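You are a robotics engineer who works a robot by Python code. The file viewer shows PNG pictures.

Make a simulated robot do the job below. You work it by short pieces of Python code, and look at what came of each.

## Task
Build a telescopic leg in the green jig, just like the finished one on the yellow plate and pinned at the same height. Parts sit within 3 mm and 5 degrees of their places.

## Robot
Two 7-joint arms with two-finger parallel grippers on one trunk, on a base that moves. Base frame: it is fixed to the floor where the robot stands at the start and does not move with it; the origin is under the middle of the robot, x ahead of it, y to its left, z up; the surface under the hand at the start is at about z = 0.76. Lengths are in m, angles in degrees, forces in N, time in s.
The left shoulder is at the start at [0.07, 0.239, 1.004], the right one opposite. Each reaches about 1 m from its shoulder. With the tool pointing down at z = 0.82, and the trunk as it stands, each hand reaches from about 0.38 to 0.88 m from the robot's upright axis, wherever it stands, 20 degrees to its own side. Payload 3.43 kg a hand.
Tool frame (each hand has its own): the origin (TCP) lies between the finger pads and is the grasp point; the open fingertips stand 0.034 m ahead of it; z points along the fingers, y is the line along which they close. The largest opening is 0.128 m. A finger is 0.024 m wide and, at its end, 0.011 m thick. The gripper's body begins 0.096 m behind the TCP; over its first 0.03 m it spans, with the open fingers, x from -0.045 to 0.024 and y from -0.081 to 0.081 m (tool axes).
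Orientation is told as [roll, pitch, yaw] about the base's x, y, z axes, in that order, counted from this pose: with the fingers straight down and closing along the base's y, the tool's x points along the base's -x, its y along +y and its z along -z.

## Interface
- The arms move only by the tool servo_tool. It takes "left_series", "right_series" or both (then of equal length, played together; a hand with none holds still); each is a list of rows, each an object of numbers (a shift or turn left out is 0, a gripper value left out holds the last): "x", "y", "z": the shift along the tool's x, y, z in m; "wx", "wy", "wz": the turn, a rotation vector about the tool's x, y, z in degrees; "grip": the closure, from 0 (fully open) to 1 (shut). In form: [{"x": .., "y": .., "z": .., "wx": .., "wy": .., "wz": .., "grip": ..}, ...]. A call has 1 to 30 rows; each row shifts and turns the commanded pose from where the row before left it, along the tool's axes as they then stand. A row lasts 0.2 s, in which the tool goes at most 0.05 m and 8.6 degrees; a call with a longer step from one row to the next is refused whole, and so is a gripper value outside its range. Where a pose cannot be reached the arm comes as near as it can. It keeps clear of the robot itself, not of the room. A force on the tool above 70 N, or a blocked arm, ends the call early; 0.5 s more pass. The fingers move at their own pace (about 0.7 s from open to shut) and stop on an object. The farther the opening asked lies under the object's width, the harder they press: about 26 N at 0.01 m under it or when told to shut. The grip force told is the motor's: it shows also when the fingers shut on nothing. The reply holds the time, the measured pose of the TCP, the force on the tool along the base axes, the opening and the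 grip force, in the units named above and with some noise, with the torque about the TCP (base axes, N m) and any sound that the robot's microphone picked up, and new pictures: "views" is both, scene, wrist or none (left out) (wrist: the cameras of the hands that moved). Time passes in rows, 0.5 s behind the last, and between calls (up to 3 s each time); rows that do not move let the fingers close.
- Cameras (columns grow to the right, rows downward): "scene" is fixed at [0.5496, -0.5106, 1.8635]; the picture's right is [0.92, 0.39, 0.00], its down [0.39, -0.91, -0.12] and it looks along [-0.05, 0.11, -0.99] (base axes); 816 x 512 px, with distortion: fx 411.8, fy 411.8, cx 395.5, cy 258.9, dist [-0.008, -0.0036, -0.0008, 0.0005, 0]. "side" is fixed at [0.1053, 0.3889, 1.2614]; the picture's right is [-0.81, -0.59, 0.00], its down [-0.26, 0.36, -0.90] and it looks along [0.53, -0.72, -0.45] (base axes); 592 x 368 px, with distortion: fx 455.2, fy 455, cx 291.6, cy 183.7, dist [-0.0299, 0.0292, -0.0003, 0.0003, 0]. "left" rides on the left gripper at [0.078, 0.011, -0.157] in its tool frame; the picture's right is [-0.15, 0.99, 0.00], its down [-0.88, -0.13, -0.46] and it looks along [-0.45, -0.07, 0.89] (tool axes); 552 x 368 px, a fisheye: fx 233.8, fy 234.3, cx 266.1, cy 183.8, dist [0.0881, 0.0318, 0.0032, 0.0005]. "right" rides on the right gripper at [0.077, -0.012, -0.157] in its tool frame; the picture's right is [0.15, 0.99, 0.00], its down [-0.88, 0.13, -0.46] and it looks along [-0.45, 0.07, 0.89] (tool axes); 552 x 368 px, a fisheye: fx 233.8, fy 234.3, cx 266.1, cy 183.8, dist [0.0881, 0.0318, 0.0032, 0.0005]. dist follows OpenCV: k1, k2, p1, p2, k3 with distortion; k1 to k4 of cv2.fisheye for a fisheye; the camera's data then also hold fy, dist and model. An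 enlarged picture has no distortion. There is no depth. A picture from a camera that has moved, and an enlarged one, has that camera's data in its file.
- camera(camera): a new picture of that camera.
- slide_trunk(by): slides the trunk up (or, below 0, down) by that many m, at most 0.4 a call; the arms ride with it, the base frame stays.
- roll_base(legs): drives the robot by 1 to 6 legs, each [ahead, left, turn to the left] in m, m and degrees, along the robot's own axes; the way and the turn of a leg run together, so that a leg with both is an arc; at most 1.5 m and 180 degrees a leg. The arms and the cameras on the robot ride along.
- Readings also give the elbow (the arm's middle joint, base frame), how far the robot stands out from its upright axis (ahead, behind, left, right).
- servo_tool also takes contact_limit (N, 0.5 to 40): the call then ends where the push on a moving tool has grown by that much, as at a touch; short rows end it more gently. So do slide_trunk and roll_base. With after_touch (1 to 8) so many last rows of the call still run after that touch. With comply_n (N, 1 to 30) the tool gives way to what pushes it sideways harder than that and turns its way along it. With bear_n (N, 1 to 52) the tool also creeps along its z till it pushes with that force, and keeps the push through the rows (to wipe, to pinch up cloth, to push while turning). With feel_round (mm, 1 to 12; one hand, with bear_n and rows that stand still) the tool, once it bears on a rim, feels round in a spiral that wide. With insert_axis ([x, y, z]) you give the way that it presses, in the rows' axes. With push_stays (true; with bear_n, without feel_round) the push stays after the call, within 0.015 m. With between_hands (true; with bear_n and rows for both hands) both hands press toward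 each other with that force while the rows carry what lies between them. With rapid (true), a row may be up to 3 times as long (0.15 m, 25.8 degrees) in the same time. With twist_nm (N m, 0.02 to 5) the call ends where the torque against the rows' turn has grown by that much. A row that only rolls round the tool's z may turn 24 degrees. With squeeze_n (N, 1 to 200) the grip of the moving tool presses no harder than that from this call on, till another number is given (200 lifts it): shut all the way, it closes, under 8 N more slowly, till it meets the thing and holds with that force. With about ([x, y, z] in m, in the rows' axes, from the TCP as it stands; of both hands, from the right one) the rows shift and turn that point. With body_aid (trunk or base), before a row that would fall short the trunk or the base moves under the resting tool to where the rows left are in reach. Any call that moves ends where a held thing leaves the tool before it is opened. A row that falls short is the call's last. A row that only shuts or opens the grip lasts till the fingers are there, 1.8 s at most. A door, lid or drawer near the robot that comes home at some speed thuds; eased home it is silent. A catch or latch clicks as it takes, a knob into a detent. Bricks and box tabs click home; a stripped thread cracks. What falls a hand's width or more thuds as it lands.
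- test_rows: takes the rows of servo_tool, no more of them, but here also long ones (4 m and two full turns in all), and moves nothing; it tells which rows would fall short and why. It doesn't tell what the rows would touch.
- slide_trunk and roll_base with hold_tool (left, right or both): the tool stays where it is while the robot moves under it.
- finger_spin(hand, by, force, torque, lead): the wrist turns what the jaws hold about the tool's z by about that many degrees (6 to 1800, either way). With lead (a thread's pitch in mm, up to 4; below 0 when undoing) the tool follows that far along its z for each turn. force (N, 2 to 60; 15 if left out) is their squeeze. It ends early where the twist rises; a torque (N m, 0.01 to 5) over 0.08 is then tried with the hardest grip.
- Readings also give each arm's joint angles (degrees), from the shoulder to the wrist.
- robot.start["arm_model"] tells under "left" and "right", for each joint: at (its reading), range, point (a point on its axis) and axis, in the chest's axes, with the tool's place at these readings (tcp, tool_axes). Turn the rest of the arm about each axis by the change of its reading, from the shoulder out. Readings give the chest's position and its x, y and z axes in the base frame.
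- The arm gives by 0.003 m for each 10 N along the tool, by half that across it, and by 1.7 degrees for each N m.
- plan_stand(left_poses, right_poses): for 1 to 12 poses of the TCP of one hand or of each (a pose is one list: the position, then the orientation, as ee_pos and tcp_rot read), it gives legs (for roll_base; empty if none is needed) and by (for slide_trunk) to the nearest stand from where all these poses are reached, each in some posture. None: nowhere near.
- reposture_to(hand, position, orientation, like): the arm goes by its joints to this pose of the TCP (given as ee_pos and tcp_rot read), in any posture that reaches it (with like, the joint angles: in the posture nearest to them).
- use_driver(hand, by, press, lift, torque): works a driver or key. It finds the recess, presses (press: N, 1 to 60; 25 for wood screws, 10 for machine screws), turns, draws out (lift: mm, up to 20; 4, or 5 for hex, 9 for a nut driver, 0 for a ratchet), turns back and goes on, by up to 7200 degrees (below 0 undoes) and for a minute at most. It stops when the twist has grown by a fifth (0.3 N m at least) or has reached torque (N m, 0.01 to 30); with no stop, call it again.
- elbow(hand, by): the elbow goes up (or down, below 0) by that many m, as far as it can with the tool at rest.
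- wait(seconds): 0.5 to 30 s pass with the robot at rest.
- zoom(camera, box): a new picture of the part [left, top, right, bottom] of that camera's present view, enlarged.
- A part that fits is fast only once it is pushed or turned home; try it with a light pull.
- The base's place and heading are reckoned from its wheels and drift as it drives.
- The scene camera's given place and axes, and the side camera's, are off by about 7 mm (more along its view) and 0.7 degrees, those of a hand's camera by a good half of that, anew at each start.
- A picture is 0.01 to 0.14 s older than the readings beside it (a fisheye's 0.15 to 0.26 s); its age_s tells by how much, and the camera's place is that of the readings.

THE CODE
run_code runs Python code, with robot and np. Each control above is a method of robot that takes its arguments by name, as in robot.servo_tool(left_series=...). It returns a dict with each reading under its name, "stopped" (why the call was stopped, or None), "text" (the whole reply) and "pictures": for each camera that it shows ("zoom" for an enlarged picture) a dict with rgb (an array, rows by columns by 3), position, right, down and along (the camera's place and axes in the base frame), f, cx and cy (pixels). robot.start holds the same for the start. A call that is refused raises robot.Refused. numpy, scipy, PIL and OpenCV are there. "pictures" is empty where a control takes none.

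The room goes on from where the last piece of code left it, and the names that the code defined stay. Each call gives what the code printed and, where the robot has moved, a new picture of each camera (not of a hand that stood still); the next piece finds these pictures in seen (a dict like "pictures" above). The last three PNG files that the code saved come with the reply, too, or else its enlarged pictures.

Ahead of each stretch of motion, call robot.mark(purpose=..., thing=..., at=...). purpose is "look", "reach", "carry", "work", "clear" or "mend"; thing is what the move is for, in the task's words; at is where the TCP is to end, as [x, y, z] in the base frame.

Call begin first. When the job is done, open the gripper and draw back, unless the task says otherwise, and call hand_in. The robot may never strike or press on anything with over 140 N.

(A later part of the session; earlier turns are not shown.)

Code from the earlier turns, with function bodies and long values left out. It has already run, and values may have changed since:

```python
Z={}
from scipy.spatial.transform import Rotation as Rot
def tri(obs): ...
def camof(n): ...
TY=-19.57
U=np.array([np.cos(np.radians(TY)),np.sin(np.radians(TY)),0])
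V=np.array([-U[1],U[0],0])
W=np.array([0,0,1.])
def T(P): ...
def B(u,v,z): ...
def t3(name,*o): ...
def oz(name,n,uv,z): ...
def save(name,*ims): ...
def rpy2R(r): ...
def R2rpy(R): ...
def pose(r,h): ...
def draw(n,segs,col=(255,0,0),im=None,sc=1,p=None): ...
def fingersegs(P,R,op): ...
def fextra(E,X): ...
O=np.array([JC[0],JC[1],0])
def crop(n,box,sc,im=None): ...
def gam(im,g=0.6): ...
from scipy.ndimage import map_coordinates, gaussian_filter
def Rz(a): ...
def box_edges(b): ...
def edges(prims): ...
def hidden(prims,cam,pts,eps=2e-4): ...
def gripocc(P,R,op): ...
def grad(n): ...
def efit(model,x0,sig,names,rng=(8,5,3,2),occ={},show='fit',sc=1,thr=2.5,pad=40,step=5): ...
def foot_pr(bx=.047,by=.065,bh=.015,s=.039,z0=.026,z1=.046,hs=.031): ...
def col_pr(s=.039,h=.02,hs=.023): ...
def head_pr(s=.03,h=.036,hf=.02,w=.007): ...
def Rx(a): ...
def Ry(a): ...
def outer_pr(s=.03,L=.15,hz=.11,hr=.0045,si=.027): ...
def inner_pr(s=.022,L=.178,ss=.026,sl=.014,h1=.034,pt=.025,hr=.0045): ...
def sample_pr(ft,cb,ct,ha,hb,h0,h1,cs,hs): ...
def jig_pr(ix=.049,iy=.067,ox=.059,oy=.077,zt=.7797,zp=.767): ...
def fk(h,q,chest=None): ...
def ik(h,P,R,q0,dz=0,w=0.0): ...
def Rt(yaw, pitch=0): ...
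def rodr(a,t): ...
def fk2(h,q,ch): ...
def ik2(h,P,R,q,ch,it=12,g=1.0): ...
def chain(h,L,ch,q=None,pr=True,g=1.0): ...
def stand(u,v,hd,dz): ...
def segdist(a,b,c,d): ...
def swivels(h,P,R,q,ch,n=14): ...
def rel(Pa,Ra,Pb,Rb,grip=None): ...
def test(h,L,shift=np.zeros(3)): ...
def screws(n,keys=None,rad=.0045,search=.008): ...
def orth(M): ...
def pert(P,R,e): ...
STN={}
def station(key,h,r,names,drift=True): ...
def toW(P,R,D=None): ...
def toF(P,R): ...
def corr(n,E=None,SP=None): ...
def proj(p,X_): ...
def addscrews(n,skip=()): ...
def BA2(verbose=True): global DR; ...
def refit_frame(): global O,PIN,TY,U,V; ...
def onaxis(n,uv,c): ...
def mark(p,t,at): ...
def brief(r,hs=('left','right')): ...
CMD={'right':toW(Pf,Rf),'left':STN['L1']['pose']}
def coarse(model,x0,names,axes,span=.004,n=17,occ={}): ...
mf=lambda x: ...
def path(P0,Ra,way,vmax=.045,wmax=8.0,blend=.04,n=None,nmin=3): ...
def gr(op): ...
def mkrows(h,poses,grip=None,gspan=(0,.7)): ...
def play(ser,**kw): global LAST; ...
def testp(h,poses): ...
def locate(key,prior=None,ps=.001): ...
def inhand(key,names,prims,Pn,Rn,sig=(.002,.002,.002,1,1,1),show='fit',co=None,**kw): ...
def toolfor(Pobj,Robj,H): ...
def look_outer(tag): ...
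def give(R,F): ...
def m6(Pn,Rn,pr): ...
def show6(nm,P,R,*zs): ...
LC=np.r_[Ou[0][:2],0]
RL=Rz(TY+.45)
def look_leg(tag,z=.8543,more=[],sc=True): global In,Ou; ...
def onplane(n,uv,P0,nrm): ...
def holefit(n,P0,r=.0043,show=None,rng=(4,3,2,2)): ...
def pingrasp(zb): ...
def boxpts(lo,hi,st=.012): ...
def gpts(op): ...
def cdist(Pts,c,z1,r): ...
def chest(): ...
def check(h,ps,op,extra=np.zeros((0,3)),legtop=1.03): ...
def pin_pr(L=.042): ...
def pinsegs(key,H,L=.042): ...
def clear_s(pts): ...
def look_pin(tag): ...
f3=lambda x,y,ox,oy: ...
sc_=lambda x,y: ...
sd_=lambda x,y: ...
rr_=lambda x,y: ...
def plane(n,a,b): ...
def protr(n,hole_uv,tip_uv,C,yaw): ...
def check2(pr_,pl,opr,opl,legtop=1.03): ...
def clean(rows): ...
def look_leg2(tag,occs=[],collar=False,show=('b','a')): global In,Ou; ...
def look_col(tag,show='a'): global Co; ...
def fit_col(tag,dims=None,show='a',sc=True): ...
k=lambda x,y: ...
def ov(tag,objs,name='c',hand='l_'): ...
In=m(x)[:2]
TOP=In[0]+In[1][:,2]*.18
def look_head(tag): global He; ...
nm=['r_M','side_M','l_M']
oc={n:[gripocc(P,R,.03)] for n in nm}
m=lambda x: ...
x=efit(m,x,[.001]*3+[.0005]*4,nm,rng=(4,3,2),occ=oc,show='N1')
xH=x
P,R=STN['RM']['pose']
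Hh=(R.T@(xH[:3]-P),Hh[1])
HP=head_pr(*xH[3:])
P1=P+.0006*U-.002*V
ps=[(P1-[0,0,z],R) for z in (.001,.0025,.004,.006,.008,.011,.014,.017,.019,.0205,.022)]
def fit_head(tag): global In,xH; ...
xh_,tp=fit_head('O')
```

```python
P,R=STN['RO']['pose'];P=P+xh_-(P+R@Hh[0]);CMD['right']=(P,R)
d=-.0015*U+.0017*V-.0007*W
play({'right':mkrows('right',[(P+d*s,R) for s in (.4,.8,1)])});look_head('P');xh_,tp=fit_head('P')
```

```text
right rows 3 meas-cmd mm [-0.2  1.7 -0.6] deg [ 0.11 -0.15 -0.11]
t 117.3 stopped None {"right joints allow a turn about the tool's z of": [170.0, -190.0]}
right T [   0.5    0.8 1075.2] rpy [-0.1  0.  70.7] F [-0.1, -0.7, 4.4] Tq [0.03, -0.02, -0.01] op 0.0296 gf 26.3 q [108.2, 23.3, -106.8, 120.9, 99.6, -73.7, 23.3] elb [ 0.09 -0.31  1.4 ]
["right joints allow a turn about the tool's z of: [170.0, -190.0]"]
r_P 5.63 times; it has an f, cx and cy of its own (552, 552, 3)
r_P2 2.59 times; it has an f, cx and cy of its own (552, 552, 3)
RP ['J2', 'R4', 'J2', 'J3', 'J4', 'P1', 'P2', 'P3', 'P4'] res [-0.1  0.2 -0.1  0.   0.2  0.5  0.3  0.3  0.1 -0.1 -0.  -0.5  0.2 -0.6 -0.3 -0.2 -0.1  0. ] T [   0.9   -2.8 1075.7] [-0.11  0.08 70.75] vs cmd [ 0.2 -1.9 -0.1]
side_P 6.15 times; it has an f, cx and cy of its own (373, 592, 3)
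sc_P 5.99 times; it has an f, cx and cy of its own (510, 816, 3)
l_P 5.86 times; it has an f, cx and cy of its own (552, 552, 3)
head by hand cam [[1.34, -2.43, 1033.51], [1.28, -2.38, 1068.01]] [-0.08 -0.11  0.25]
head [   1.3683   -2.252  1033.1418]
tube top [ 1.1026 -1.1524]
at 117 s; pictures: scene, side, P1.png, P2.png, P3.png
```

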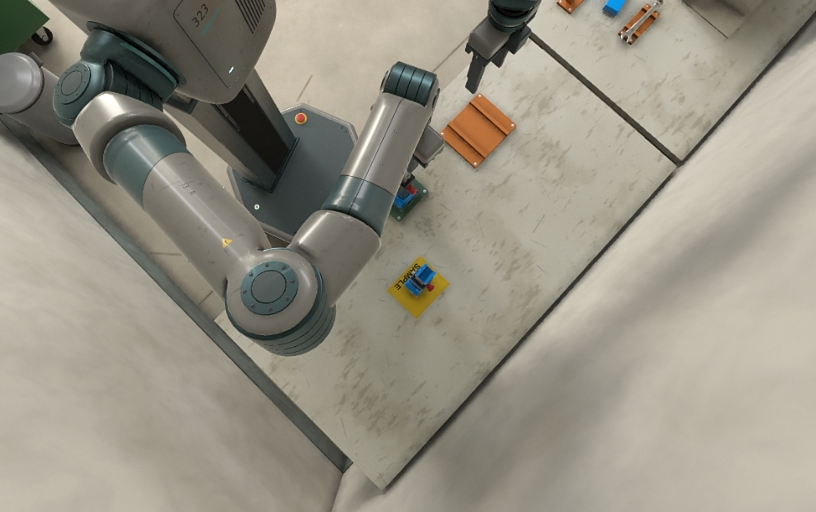

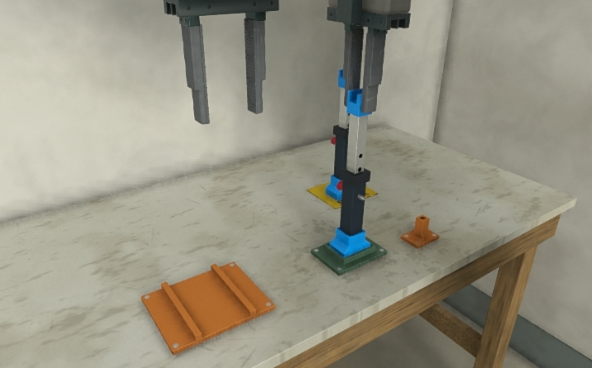

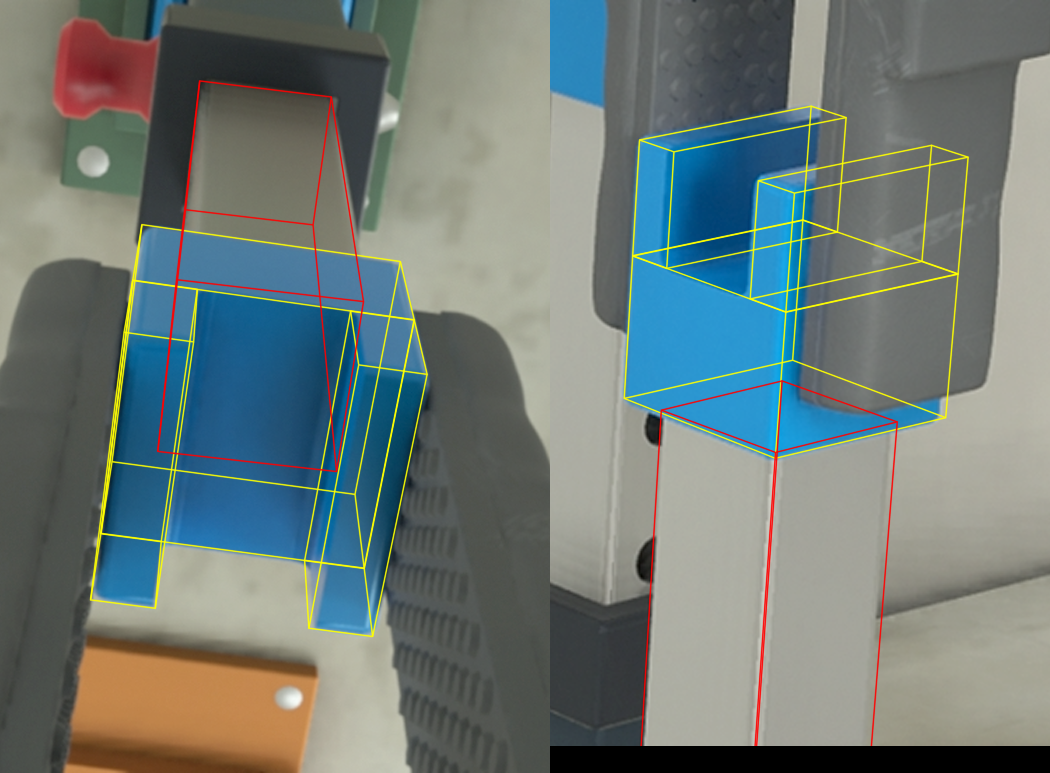

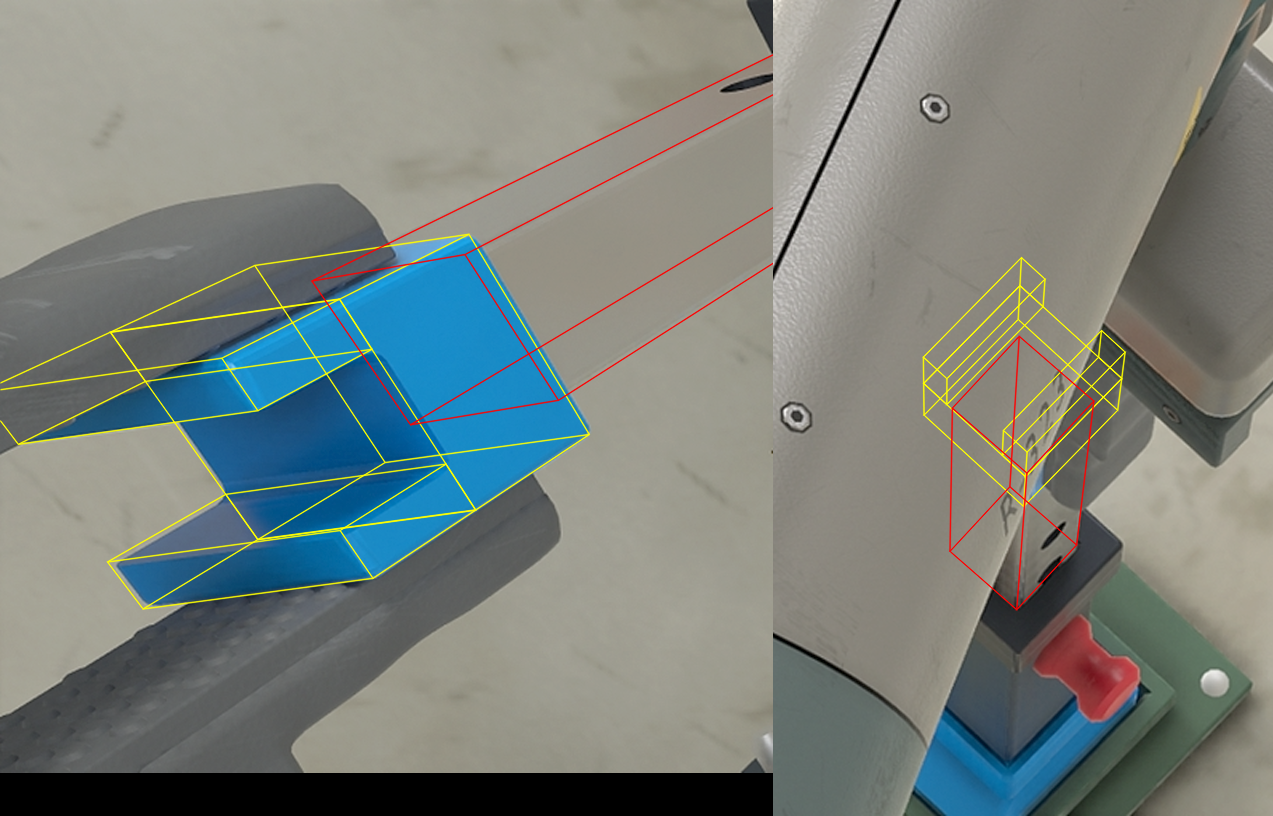

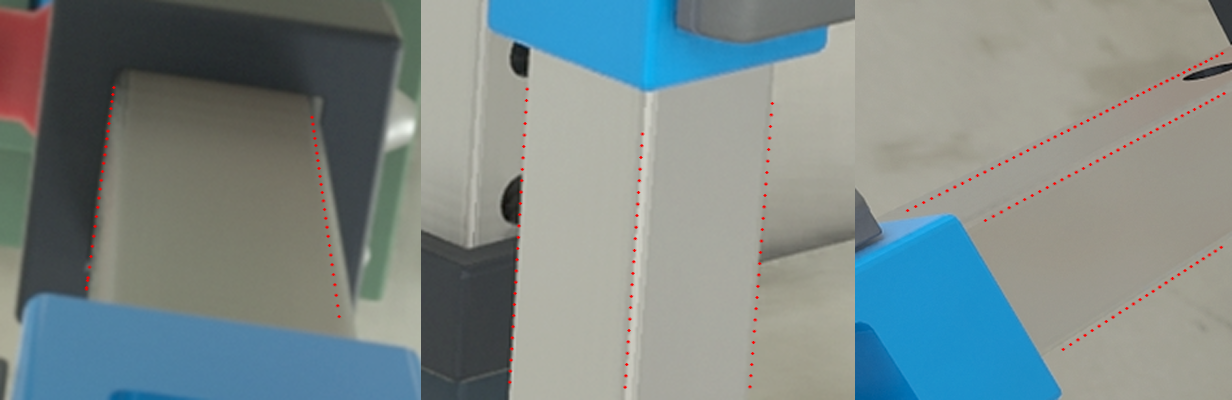

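```python
LAST=robot.wait(seconds=0.6);brief(LAST,['right'])
look_head('Q');xh_,tp=fit_head('Q')
```

```text
t 117.9 stopped None {'left_mean force': [-0.17, 0.03, 0.15], 'right_mean force': [0.53, 0.1, 4.09]}
right T [   0.5    1.  1075.2] rpy [-0.1  0.  70.7] F [0.5, 0.1, 4.0] Tq [0.07, -0.04, -0.03] op 0.0296 gf 26.0 q [108.2, 23.3, -106.8, 120.9, 99.6, -73.7, 23.3] elb [ 0.09 -0.31  1.4 ]
r_Q 5.63 times; it has an f, cx and cy of its own (552, 552, 3)
r_Q2 2.59 times; it has an f, cx and cy of its own (552, 552, 3)
RQ ['J2', 'R4', 'J2', 'J3', 'J4', 'P1', 'P2', 'P3', 'P4'] res [-0.2  0.3 -0.1 -0.1  0.   0.4  0.3  0.2  0.2 -0.2 -0.1 -0.4  0.  -0.6 -0.2 -0.1  0.2 -0. ] T [   0.8   -1.5 1075.7] [-0.11  0.08 70.75] vs cmd [ 0.  -0.6 -0.1]
side_Q 6.15 times; it has an f, cx and cy of its own (373, 592, 3)
sc_Q 5.99 times; it has an f, cx and cy of its own (510, 816, 3)
l_Q 5.86 times; it has an f, cx and cy of its own (552, 552, 3)
head by hand cam [[1.19, -1.11, 1033.47], [1.12, -1.06, 1067.97]] [-0.08 -0.11  0.25]
head [   1.1442   -1.0537 1033.3786]
tube top [-0.2921  0.6394]
at 118 s; pictures: scene, side, Q1.png, Q2.png, Q3.png
```

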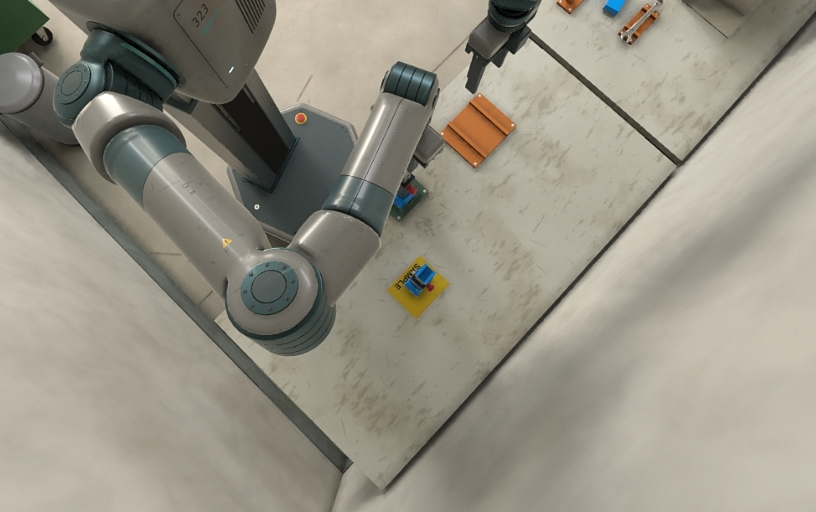

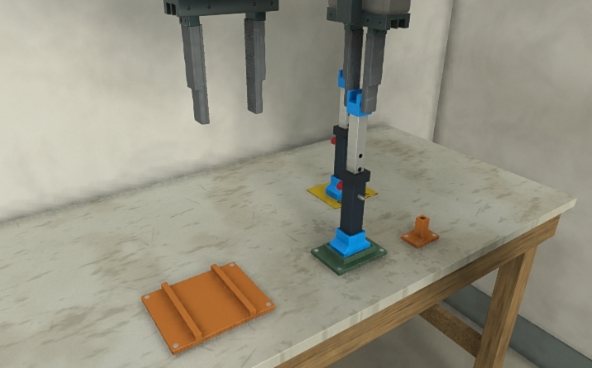

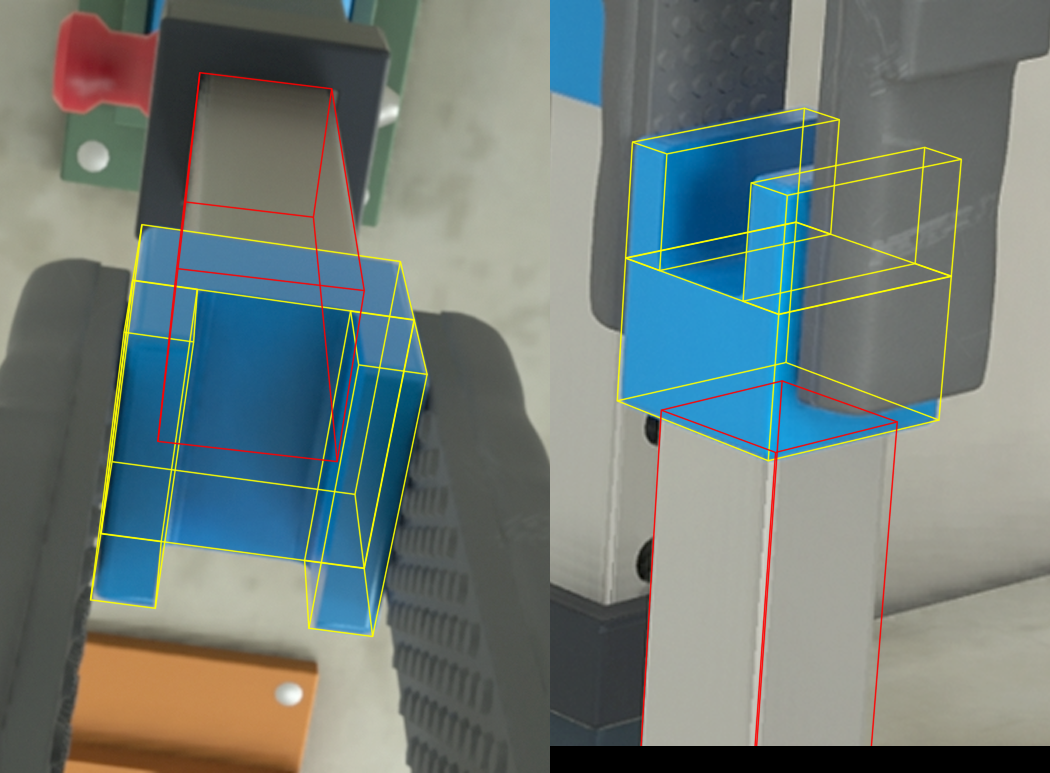

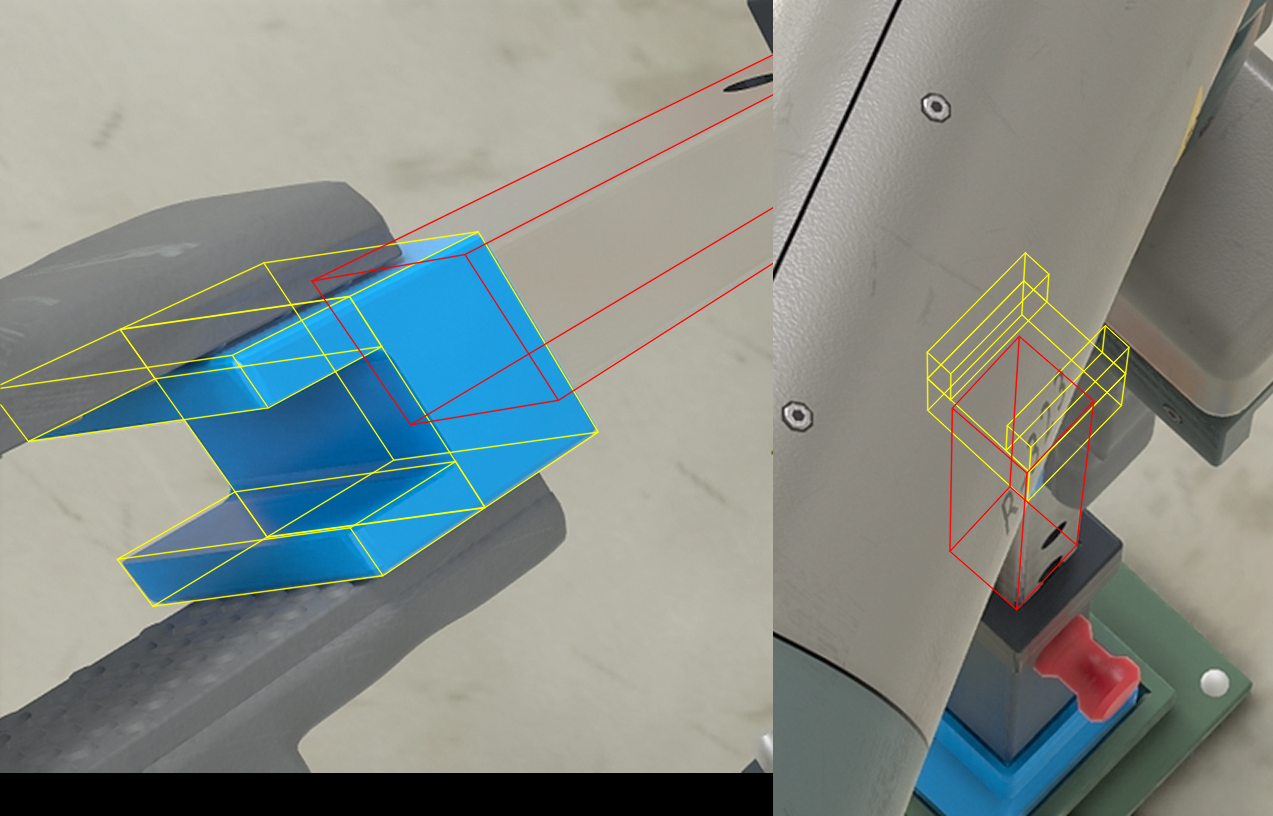

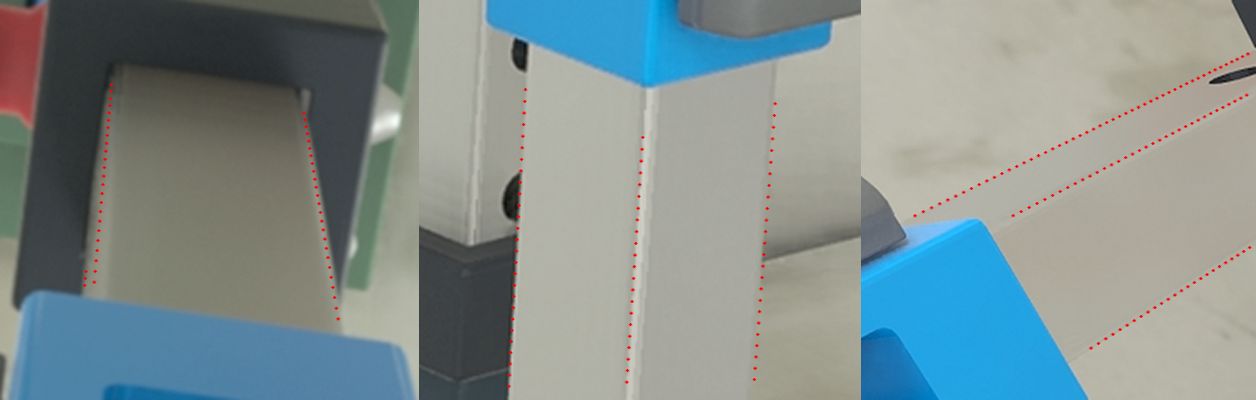

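```python
P,R=STN['RQ']['pose'];P=P+xh_-(P+R@Hh[0])-.0013*W;CMD['right']=(P,R)
d=-.0009*U+.0011*V
mark('mend','fork head',P+d-[0,0,.013])
ps=[(P+.002*W,R),(P+.003*W+d*.4,R),(P+.003*W+d,R)];ps+=[ps[-1]]*4
play({'right':clean(mkrows('right',ps))});look_head('R');xh_,tp=fit_head('R')
def edge_x(n,row,x0,w=5,half=6):
    im=Z[n]['rgb'].astype(float);out=[]
    for r in range(row-half,row+half+1):
        s=gaussian_filter(im[r,int(x0)-w-3:int(x0)+w+4],(.8,0));g=np.linalg.norm(np.gradient(s,axis=0),axis=1)[3:-3];j=g.argmax();a=max(j-2,0);ww=g[a:j+3]**2;out.append(int(x0)-w+(ww*np.arange(a,a+len(ww))).sum()/ww.sum())
    return np.median(out)
def side_off(n,z=1.015):
    p=corr(n);e=[]
    for s in(1,-1):
        q=proj(p,B(.0003+s*.0104,s*.0104,z))[0];x=edge_x(n,int(round(q[1])),q[0],w=6);e.append((x-q[0])/p['f']*((B(0,0,z)-p['position'])@p['along'])*1000)
    return np.round(e,2)
for n in ['side_K1','side_M','side_O','side_P','side_Q','side_R']: print(n,side_off(n),side_off(n,1.0))
print(T(corr('side_R')['right']+O))
```

```text
right rows 7 meas-cmd mm [-1.   0.5  1.1] deg [-0.02  0.11  0.01]
t 119.4 stopped None {'left_mean force': [-0.13, 0.43, -0.09], 'right_mean force': [0.01, 0.06, 0.01], "right joints allow a turn about the tool's z of": [170.0, -190.0]}
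right T [  -1.2    0.2 1078.4] rpy [ 0.   0.1 70.8] F [0.2, -0.4, -0.4] Tq [-0.01, 0.0, 0.0] op 0.0296 gf 26.1 q [108.3, 23.1, -106.6, 120.8, 99.9, -73.9, 23.2] elb [ 0.09 -0.31  1.41]
['left_mean force: [-0.13, 0.43, -0.09]', 'right_mean force: [0.01, 0.06, 0.01]', "right joints allow a turn about the tool's z of: [170.0, -190.0]"]
r_R 5.63 times; it has an f, cx and cy of its own (552, 552, 3)
r_R2 2.59 times; it has an f, cx and cy of its own (552, 552, 3)
RR ['J2', 'R4', 'J2', 'J3', 'J4', 'P1', 'P2', 'P3', 'P4'] res [-0.2  0.1  0.  -0.1  0.2  0.3  0.6  0.1  0.  -0.1  0.1 -0.3 -0.2 -0.5 -0.3  0.2 -0.1  0.1] T [  -0.5   -1.  1077.4] [-0.12  0.18 70.77] vs cmd [-0.3 -0.7  0. ]
side_R 6.15 times; it has an f, cx and cy of its own (373, 592, 3)
sc_R 5.99 times; it has an f, cx and cy of its own (510, 816, 3)
l_R 5.86 times; it has an f, cx and cy of its own (552, 552, 3)
head by hand cam [[-0.04, -0.75, 1035.12], [-0.12, -0.64, 1069.62]] [-0.18 -0.12  0.27]
head [   0.3459   -0.6287 1034.9013]
tube top [ 0.3161 -1.4337]
side_K1 [0.85 0.81] [0.89 0.82]
side_M [0.81 0.52] [0.84 0.45]
side_O [-0.14 -0.57] [-0.03 -0.39]
side_P [ 0.28 -0.12] [ 0.32 -0.04]
side_Q [-0.09 -0.47] [-0.01 -0.38]
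side_R [0.86 0.59] [0.85 0.53]
[-0.5605 -0.8282  0.0026]
at 119 s; pictures: scene, side, R1.png, R2.png, R3.png
```

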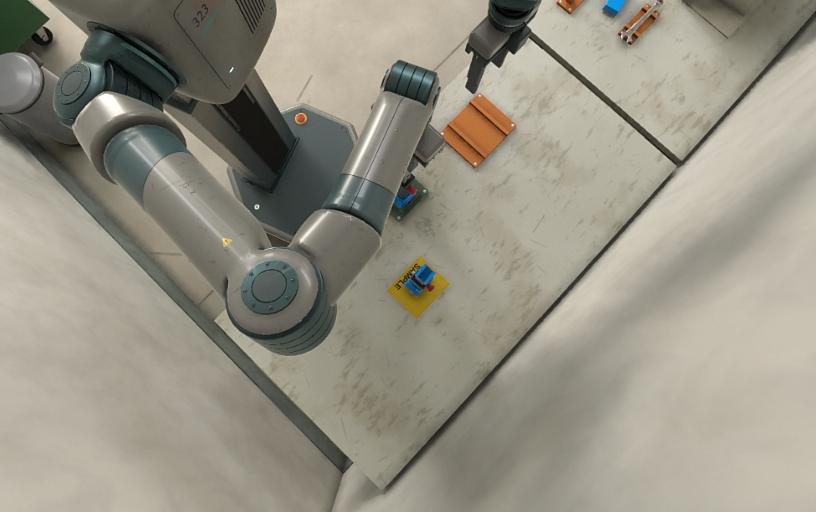

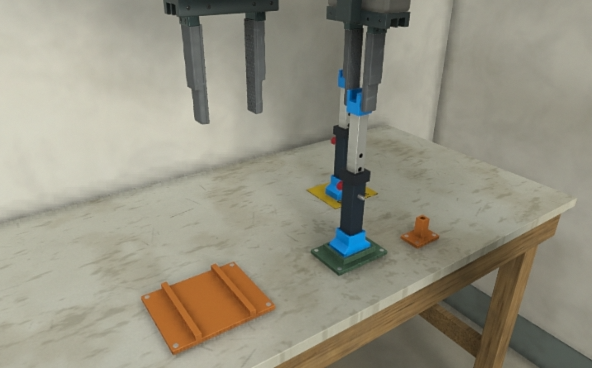

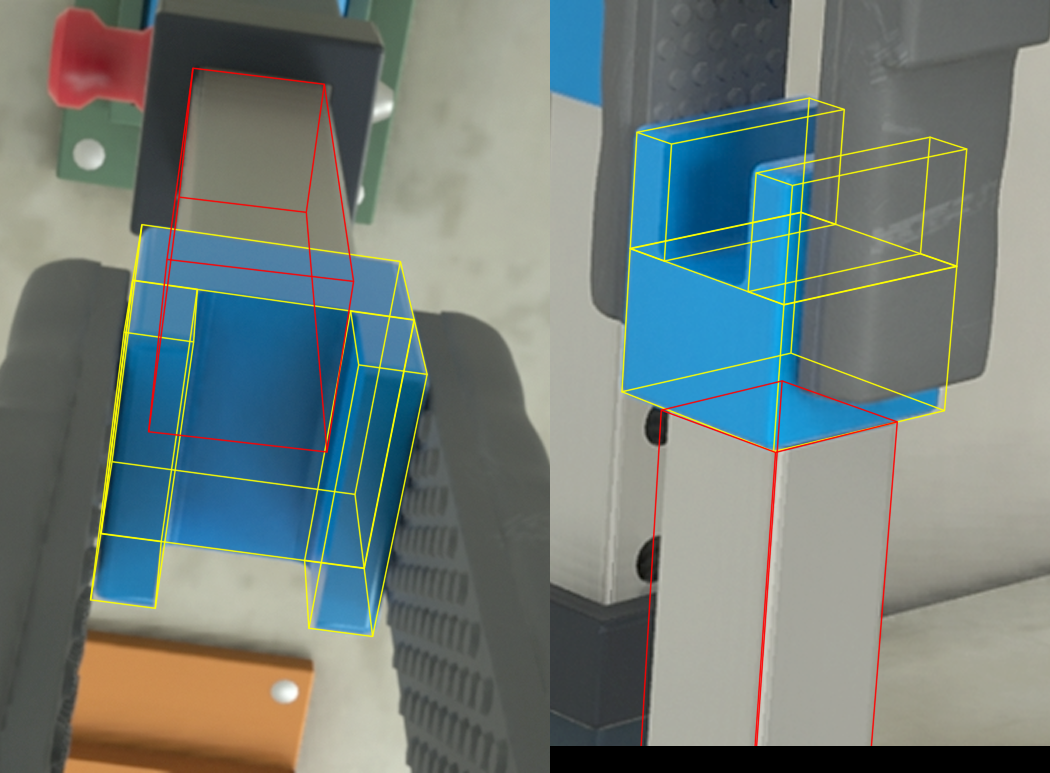

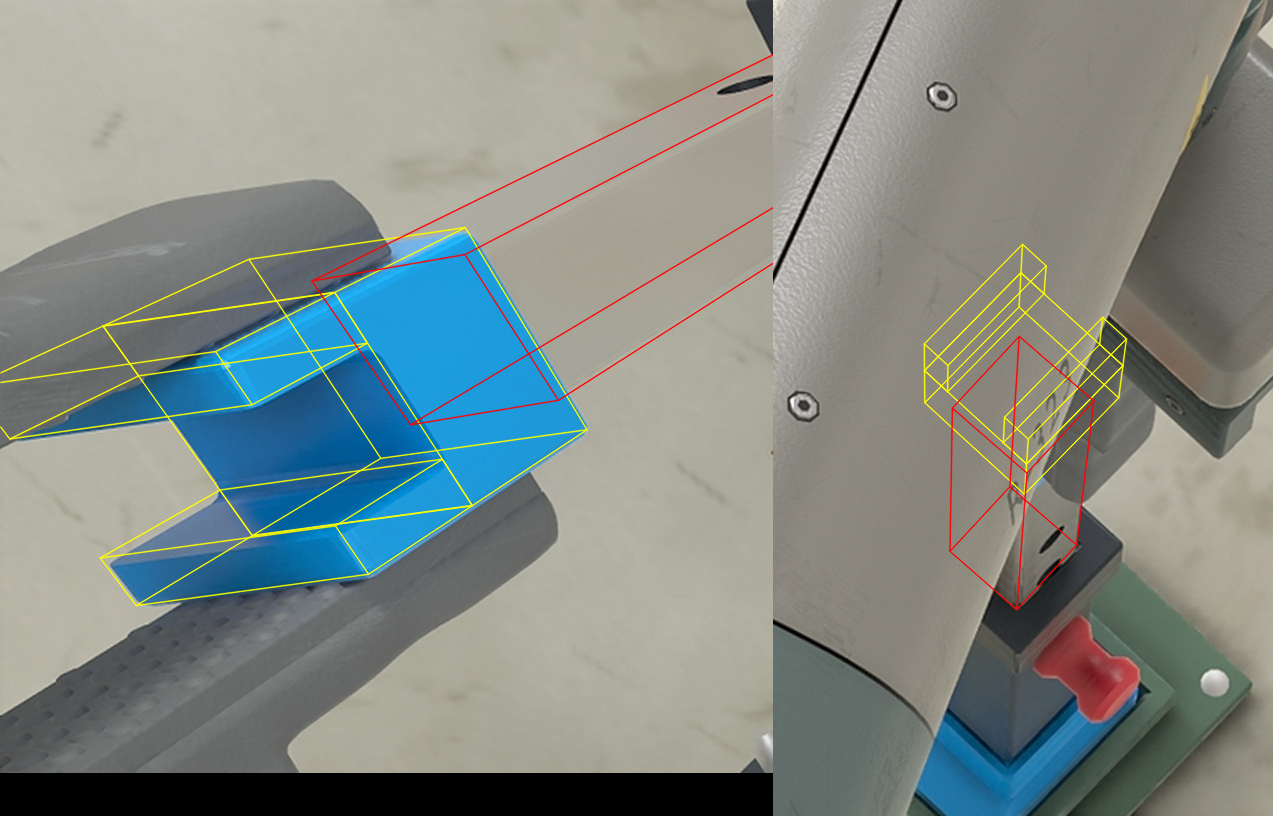

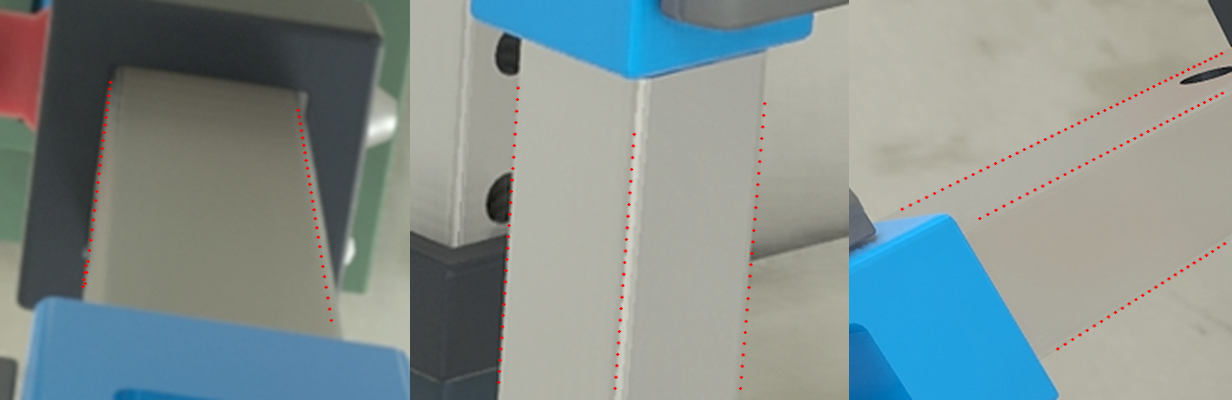

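```python
P,R=CMD['right'];P1=P-.0001*V
ps=[(P1-[0,0,z],R) for z in (.0007,.0015,.0025,.0035,.005,.007,.010,.013,.0155,.017,.0185,.0195)]
mark('work','fork head',P1-[0,0,.016])
play({'right':mkrows('right',ps)},contact_limit=12);look_head('S')
```

```text
right rows 12 meas-cmd mm [-1.1  2.6 16. ] deg [-0.02  0.01  0.01]
t 121.6 stopped stopped in row 9 (right hand): the force on the tool changed by as much as was asked; the commanded pose now lies on the row's line, as far along as the tool got {"right joints allow a turn about the tool's z of": [150.0, -190.0], 'stopped in row 9 (right hand)': "the force on the tool changed by as much as was asked; the commanded pose now lies on the row's line, as far along as the tool got"}
right T [  -1.2    2.2 1073.8] rpy [-0.1  0.1 70.8] F [-0.4, -0.9, -0.2] Tq [0.02, -0.01, -0.02] op 0.0296 gf 26.4 q [107.8, 22.9, -106.6, 120.8, 99.4, -73.9, 23.5] elb [ 0.1  -0.31  1.4 ]
["right joints allow a turn about the tool's z of: [150.0, -190.0]", "stopped in row 9 (right hand): the force on the tool changed by as much as was asked; the commanded pose now lies on the row's line, as far along as the tool got"]
r_S 5.63 times; it has an f, cx and cy of its own (552, 552, 3)
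r_S2 2.59 times; it has an f, cx and cy of its own (552, 552, 3)
RS ['J2', 'R4', 'J2', 'J3', 'J4', 'P1', 'P2', 'P3', 'P4'] res [-0.2 -0.1 -0.  -0.2  0.1  0.1  0.2  0.1 -0.1 -0.2 -0.1 -0.   0.  -0.3 -0.2  0.3  0.3  0.2] T [  -0.4    0.6 1071.2] [-0.13  0.16 70.77] vs cmd [-0.2  1.  13.4]
side_S 6.15 times; it has an f, cx and cy of its own (373, 592, 3)
sc_S 5.99 times; it has an f, cx and cy of its own (510, 816, 3)
l_S 5.86 times; it has an f, cx and cy of its own (552, 552, 3)
head by hand cam [[0.06, 0.9, 1028.98], [-0.03, 1.0, 1063.48]] [-0.16 -0.13  0.27]
at 122 s; pictures: scene, right, side, S1.png, S2.png
```

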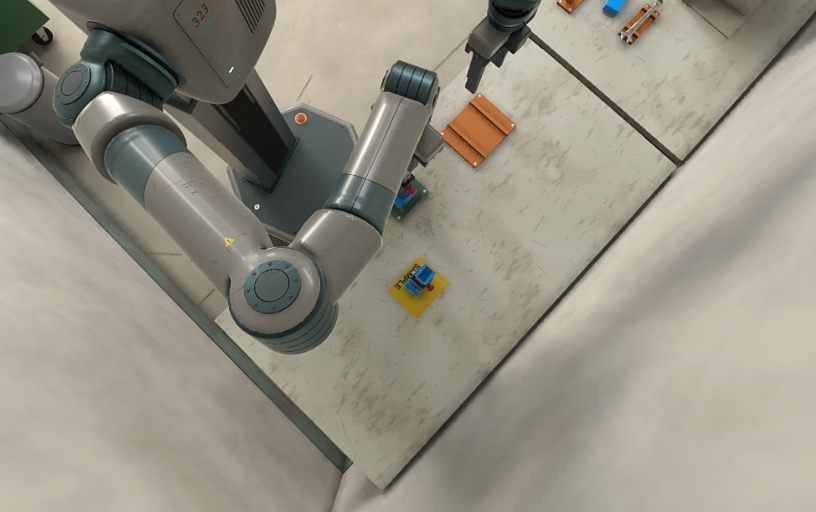

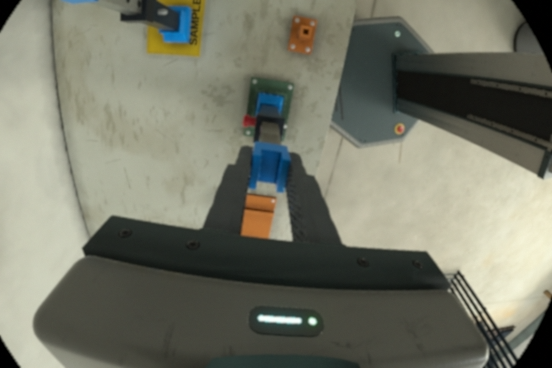

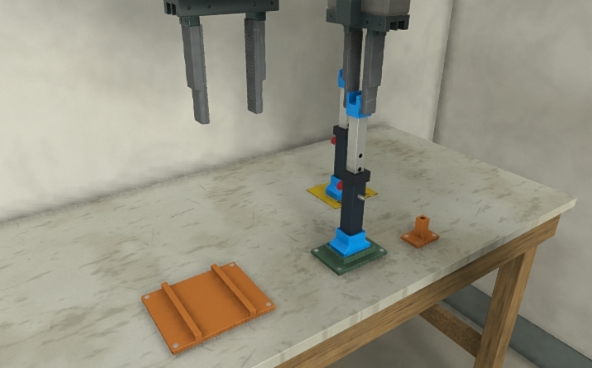

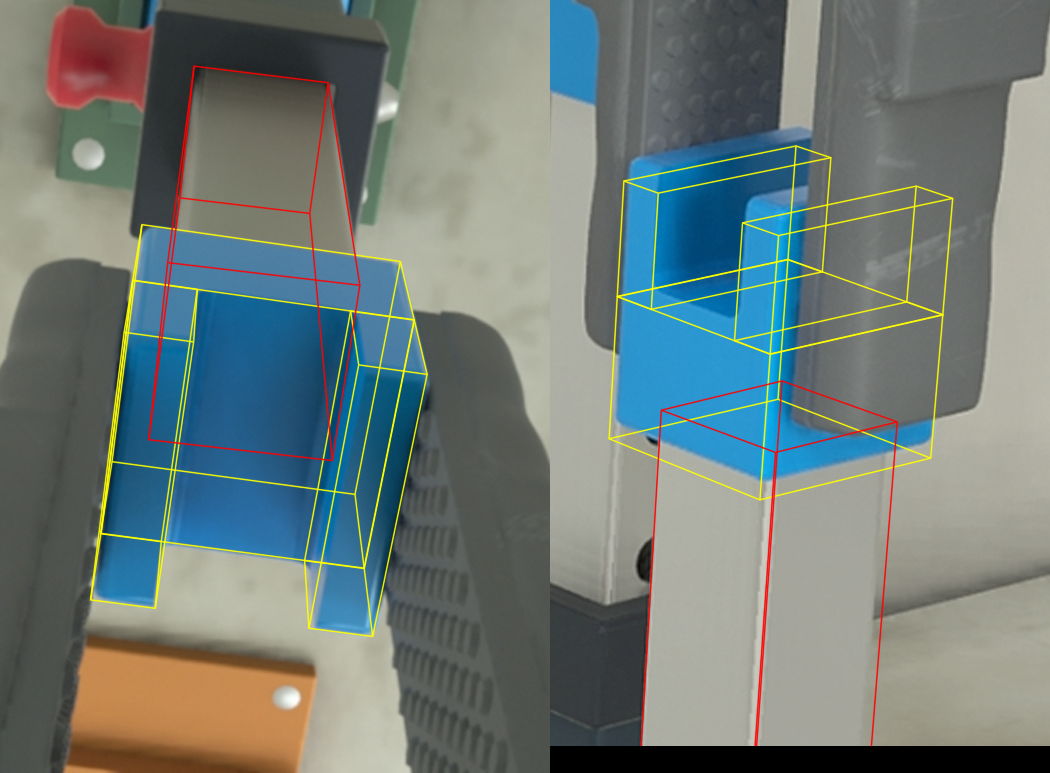

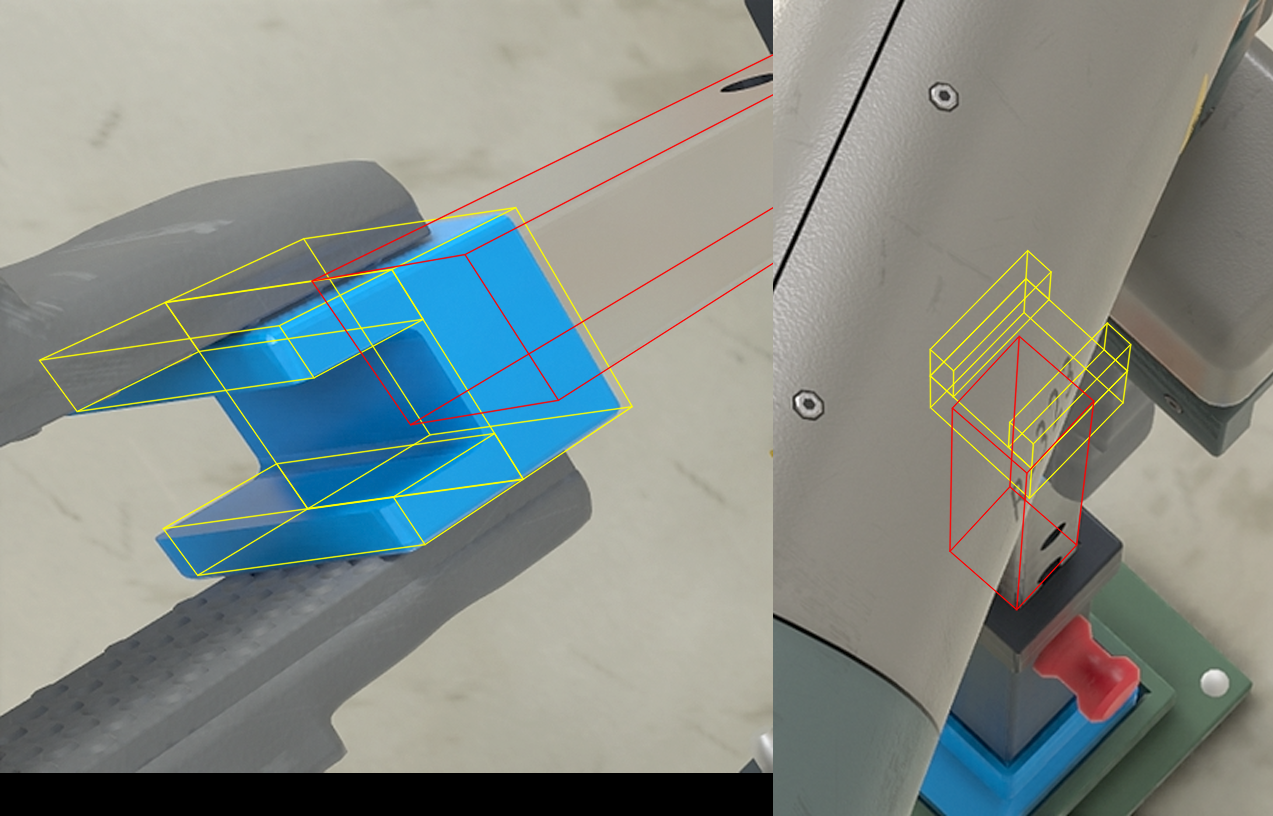

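```python
Pm,Rm=toW(*pose(LAST,'right'))
print(T(Pm)*1000, T(CMD['right'][0])*1000, T(STN['RS']['pose'][0])*1000)
Pc=CMD['right'][0].copy();Pc[2]=1.0735
CMD['right']=(Pc,CMD['right'][1])
look_head('U1')
hp,tp=fit_head('U1')
print(side_off('side_U1'))
```

```text
[  -1.2348    2.2092 1073.8   ] [  -0.1615   -0.3975 1057.8142] [  -0.3691    0.6176 1071.2113]
r_U1 5.63 times; it has an f, cx and cy of its own (552, 552, 3)
r_U12 2.59 times; it has an f, cx and cy of its own (552, 552, 3)
RU1 ['J2', 'R4', 'J2', 'J3', 'J4', 'P1', 'P2', 'P3', 'P4'] res [-0.1 -0.1 -0.1 -0.3  0.   0.   0.3  0.  -0.2 -0.2 -0.1 -0.1  0.1 -0.3 -0.2  0.4  0.2  0.2] T [  -0.4    0.6 1071.3] [-0.14  0.16 70.76] vs cmd [-0.2  1.  -2.2]
side_U1 6.15 times; it has an f, cx and cy of its own (373, 592, 3)
sc_U1 5.99 times; it has an f, cx and cy of its own (510, 816, 3)
l_U1 5.86 times; it has an f, cx and cy of its own (552, 552, 3)
head by hand cam [[0.06, 0.9, 1029.02], [-0.02, 1.0, 1063.52]] [-0.16 -0.14  0.27]
head [   0.0871    0.5258 1030.0723]
tube top [-0.4144  0.8228]
[-0.13 -0.48]
at 122 s; pictures: U11.png, U12.png, U13.png
```

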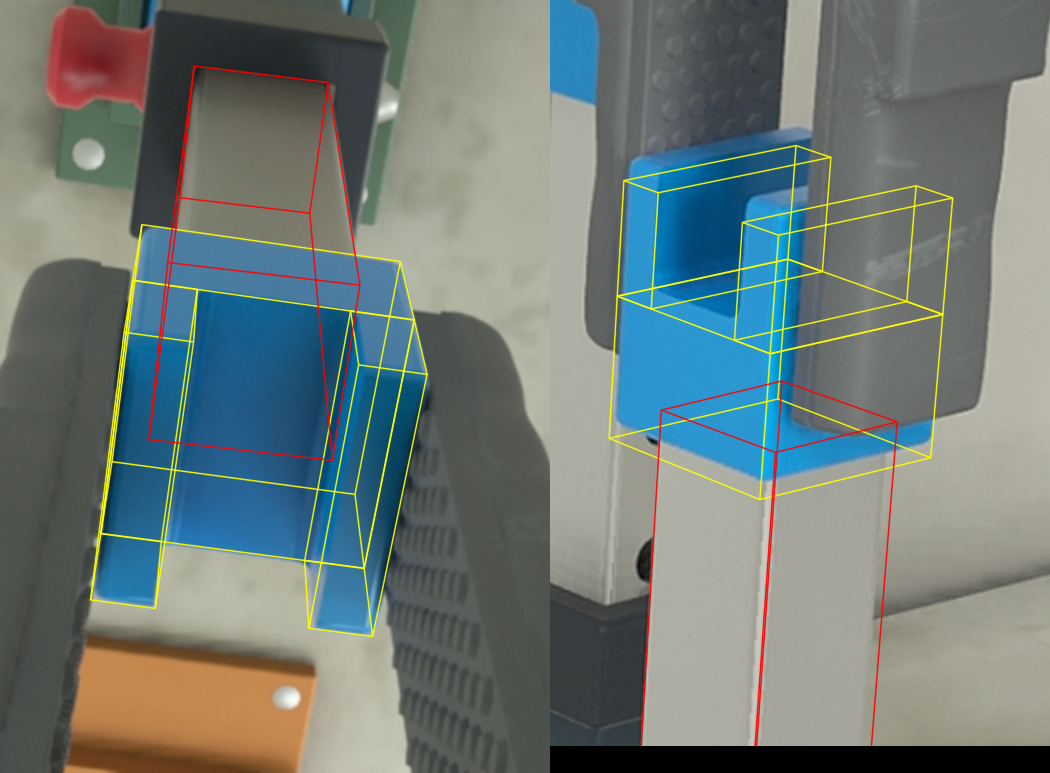

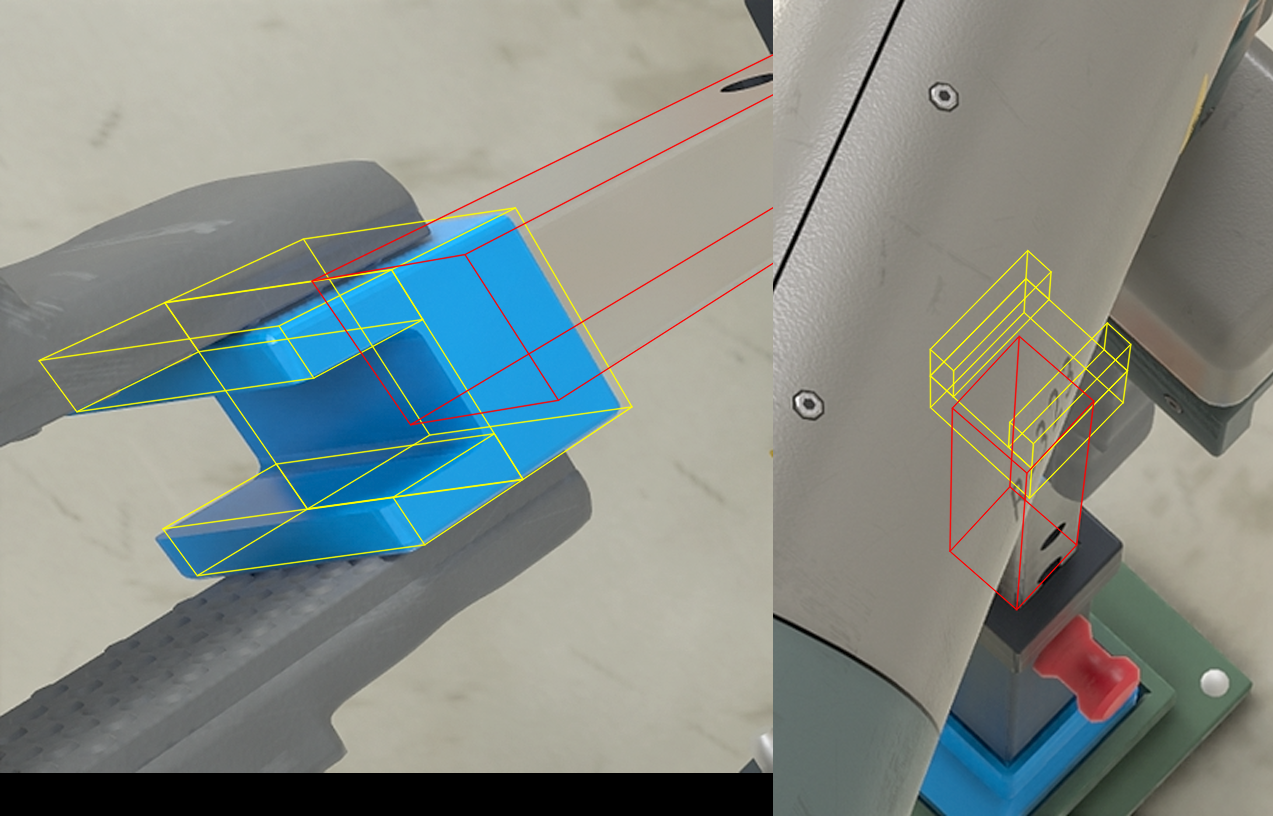

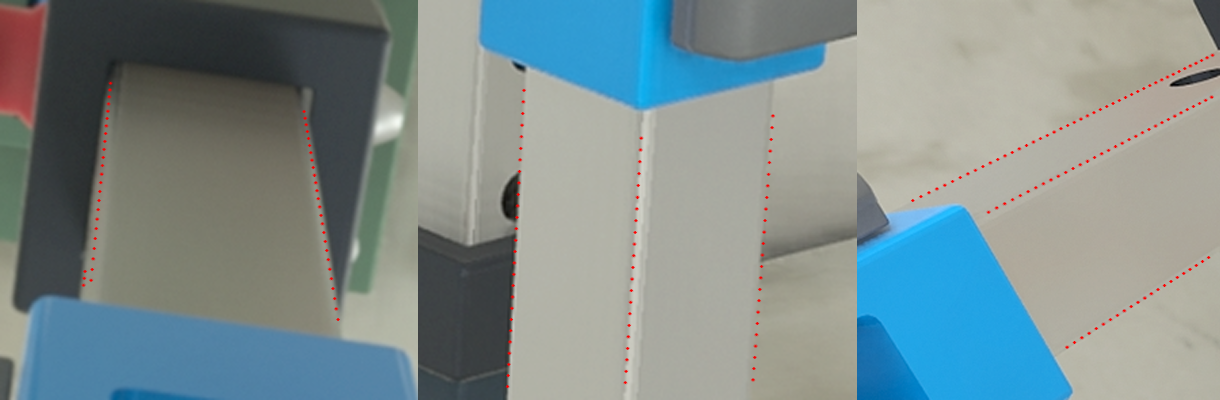

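```python
P0,R0=CMD['right']
tgt=P0-.0009*V-.0150*W
mark('work','fork head',tgt)
poses=[(P0-.0009*V,R0)]+[(P0-.0009*V-d*W,R0) for d in np.linspace(.0005,.015,12)]
rows=mkrows('right',poses)
r=play({'right':rows},contact_limit=18)
print(r['stopped'])
```

```text
right rows 13 meas-cmd mm [-1.5  2.4  5.2] deg [-0.06 -0.09 70.76]
t 124.4 stopped None {"right joints allow a turn about the tool's z of": [150.0, -190.0]}
right T [  -1.7    1.1 1063.7] rpy [-0.1  0.  70.8] F [0.4, -0.5, 7.9] Tq [0.0, -0.02, 0.02] op 0.0296 gf 26.6 q [106.7, 23.0, -107.3, 121.1, 97.8, -73.3, 24.1] elb [ 0.1  -0.32  1.39]
["right joints allow a turn about the tool's z of: [150.0, -190.0]"]
None
at 124 s; pictures: scene, right, side
```

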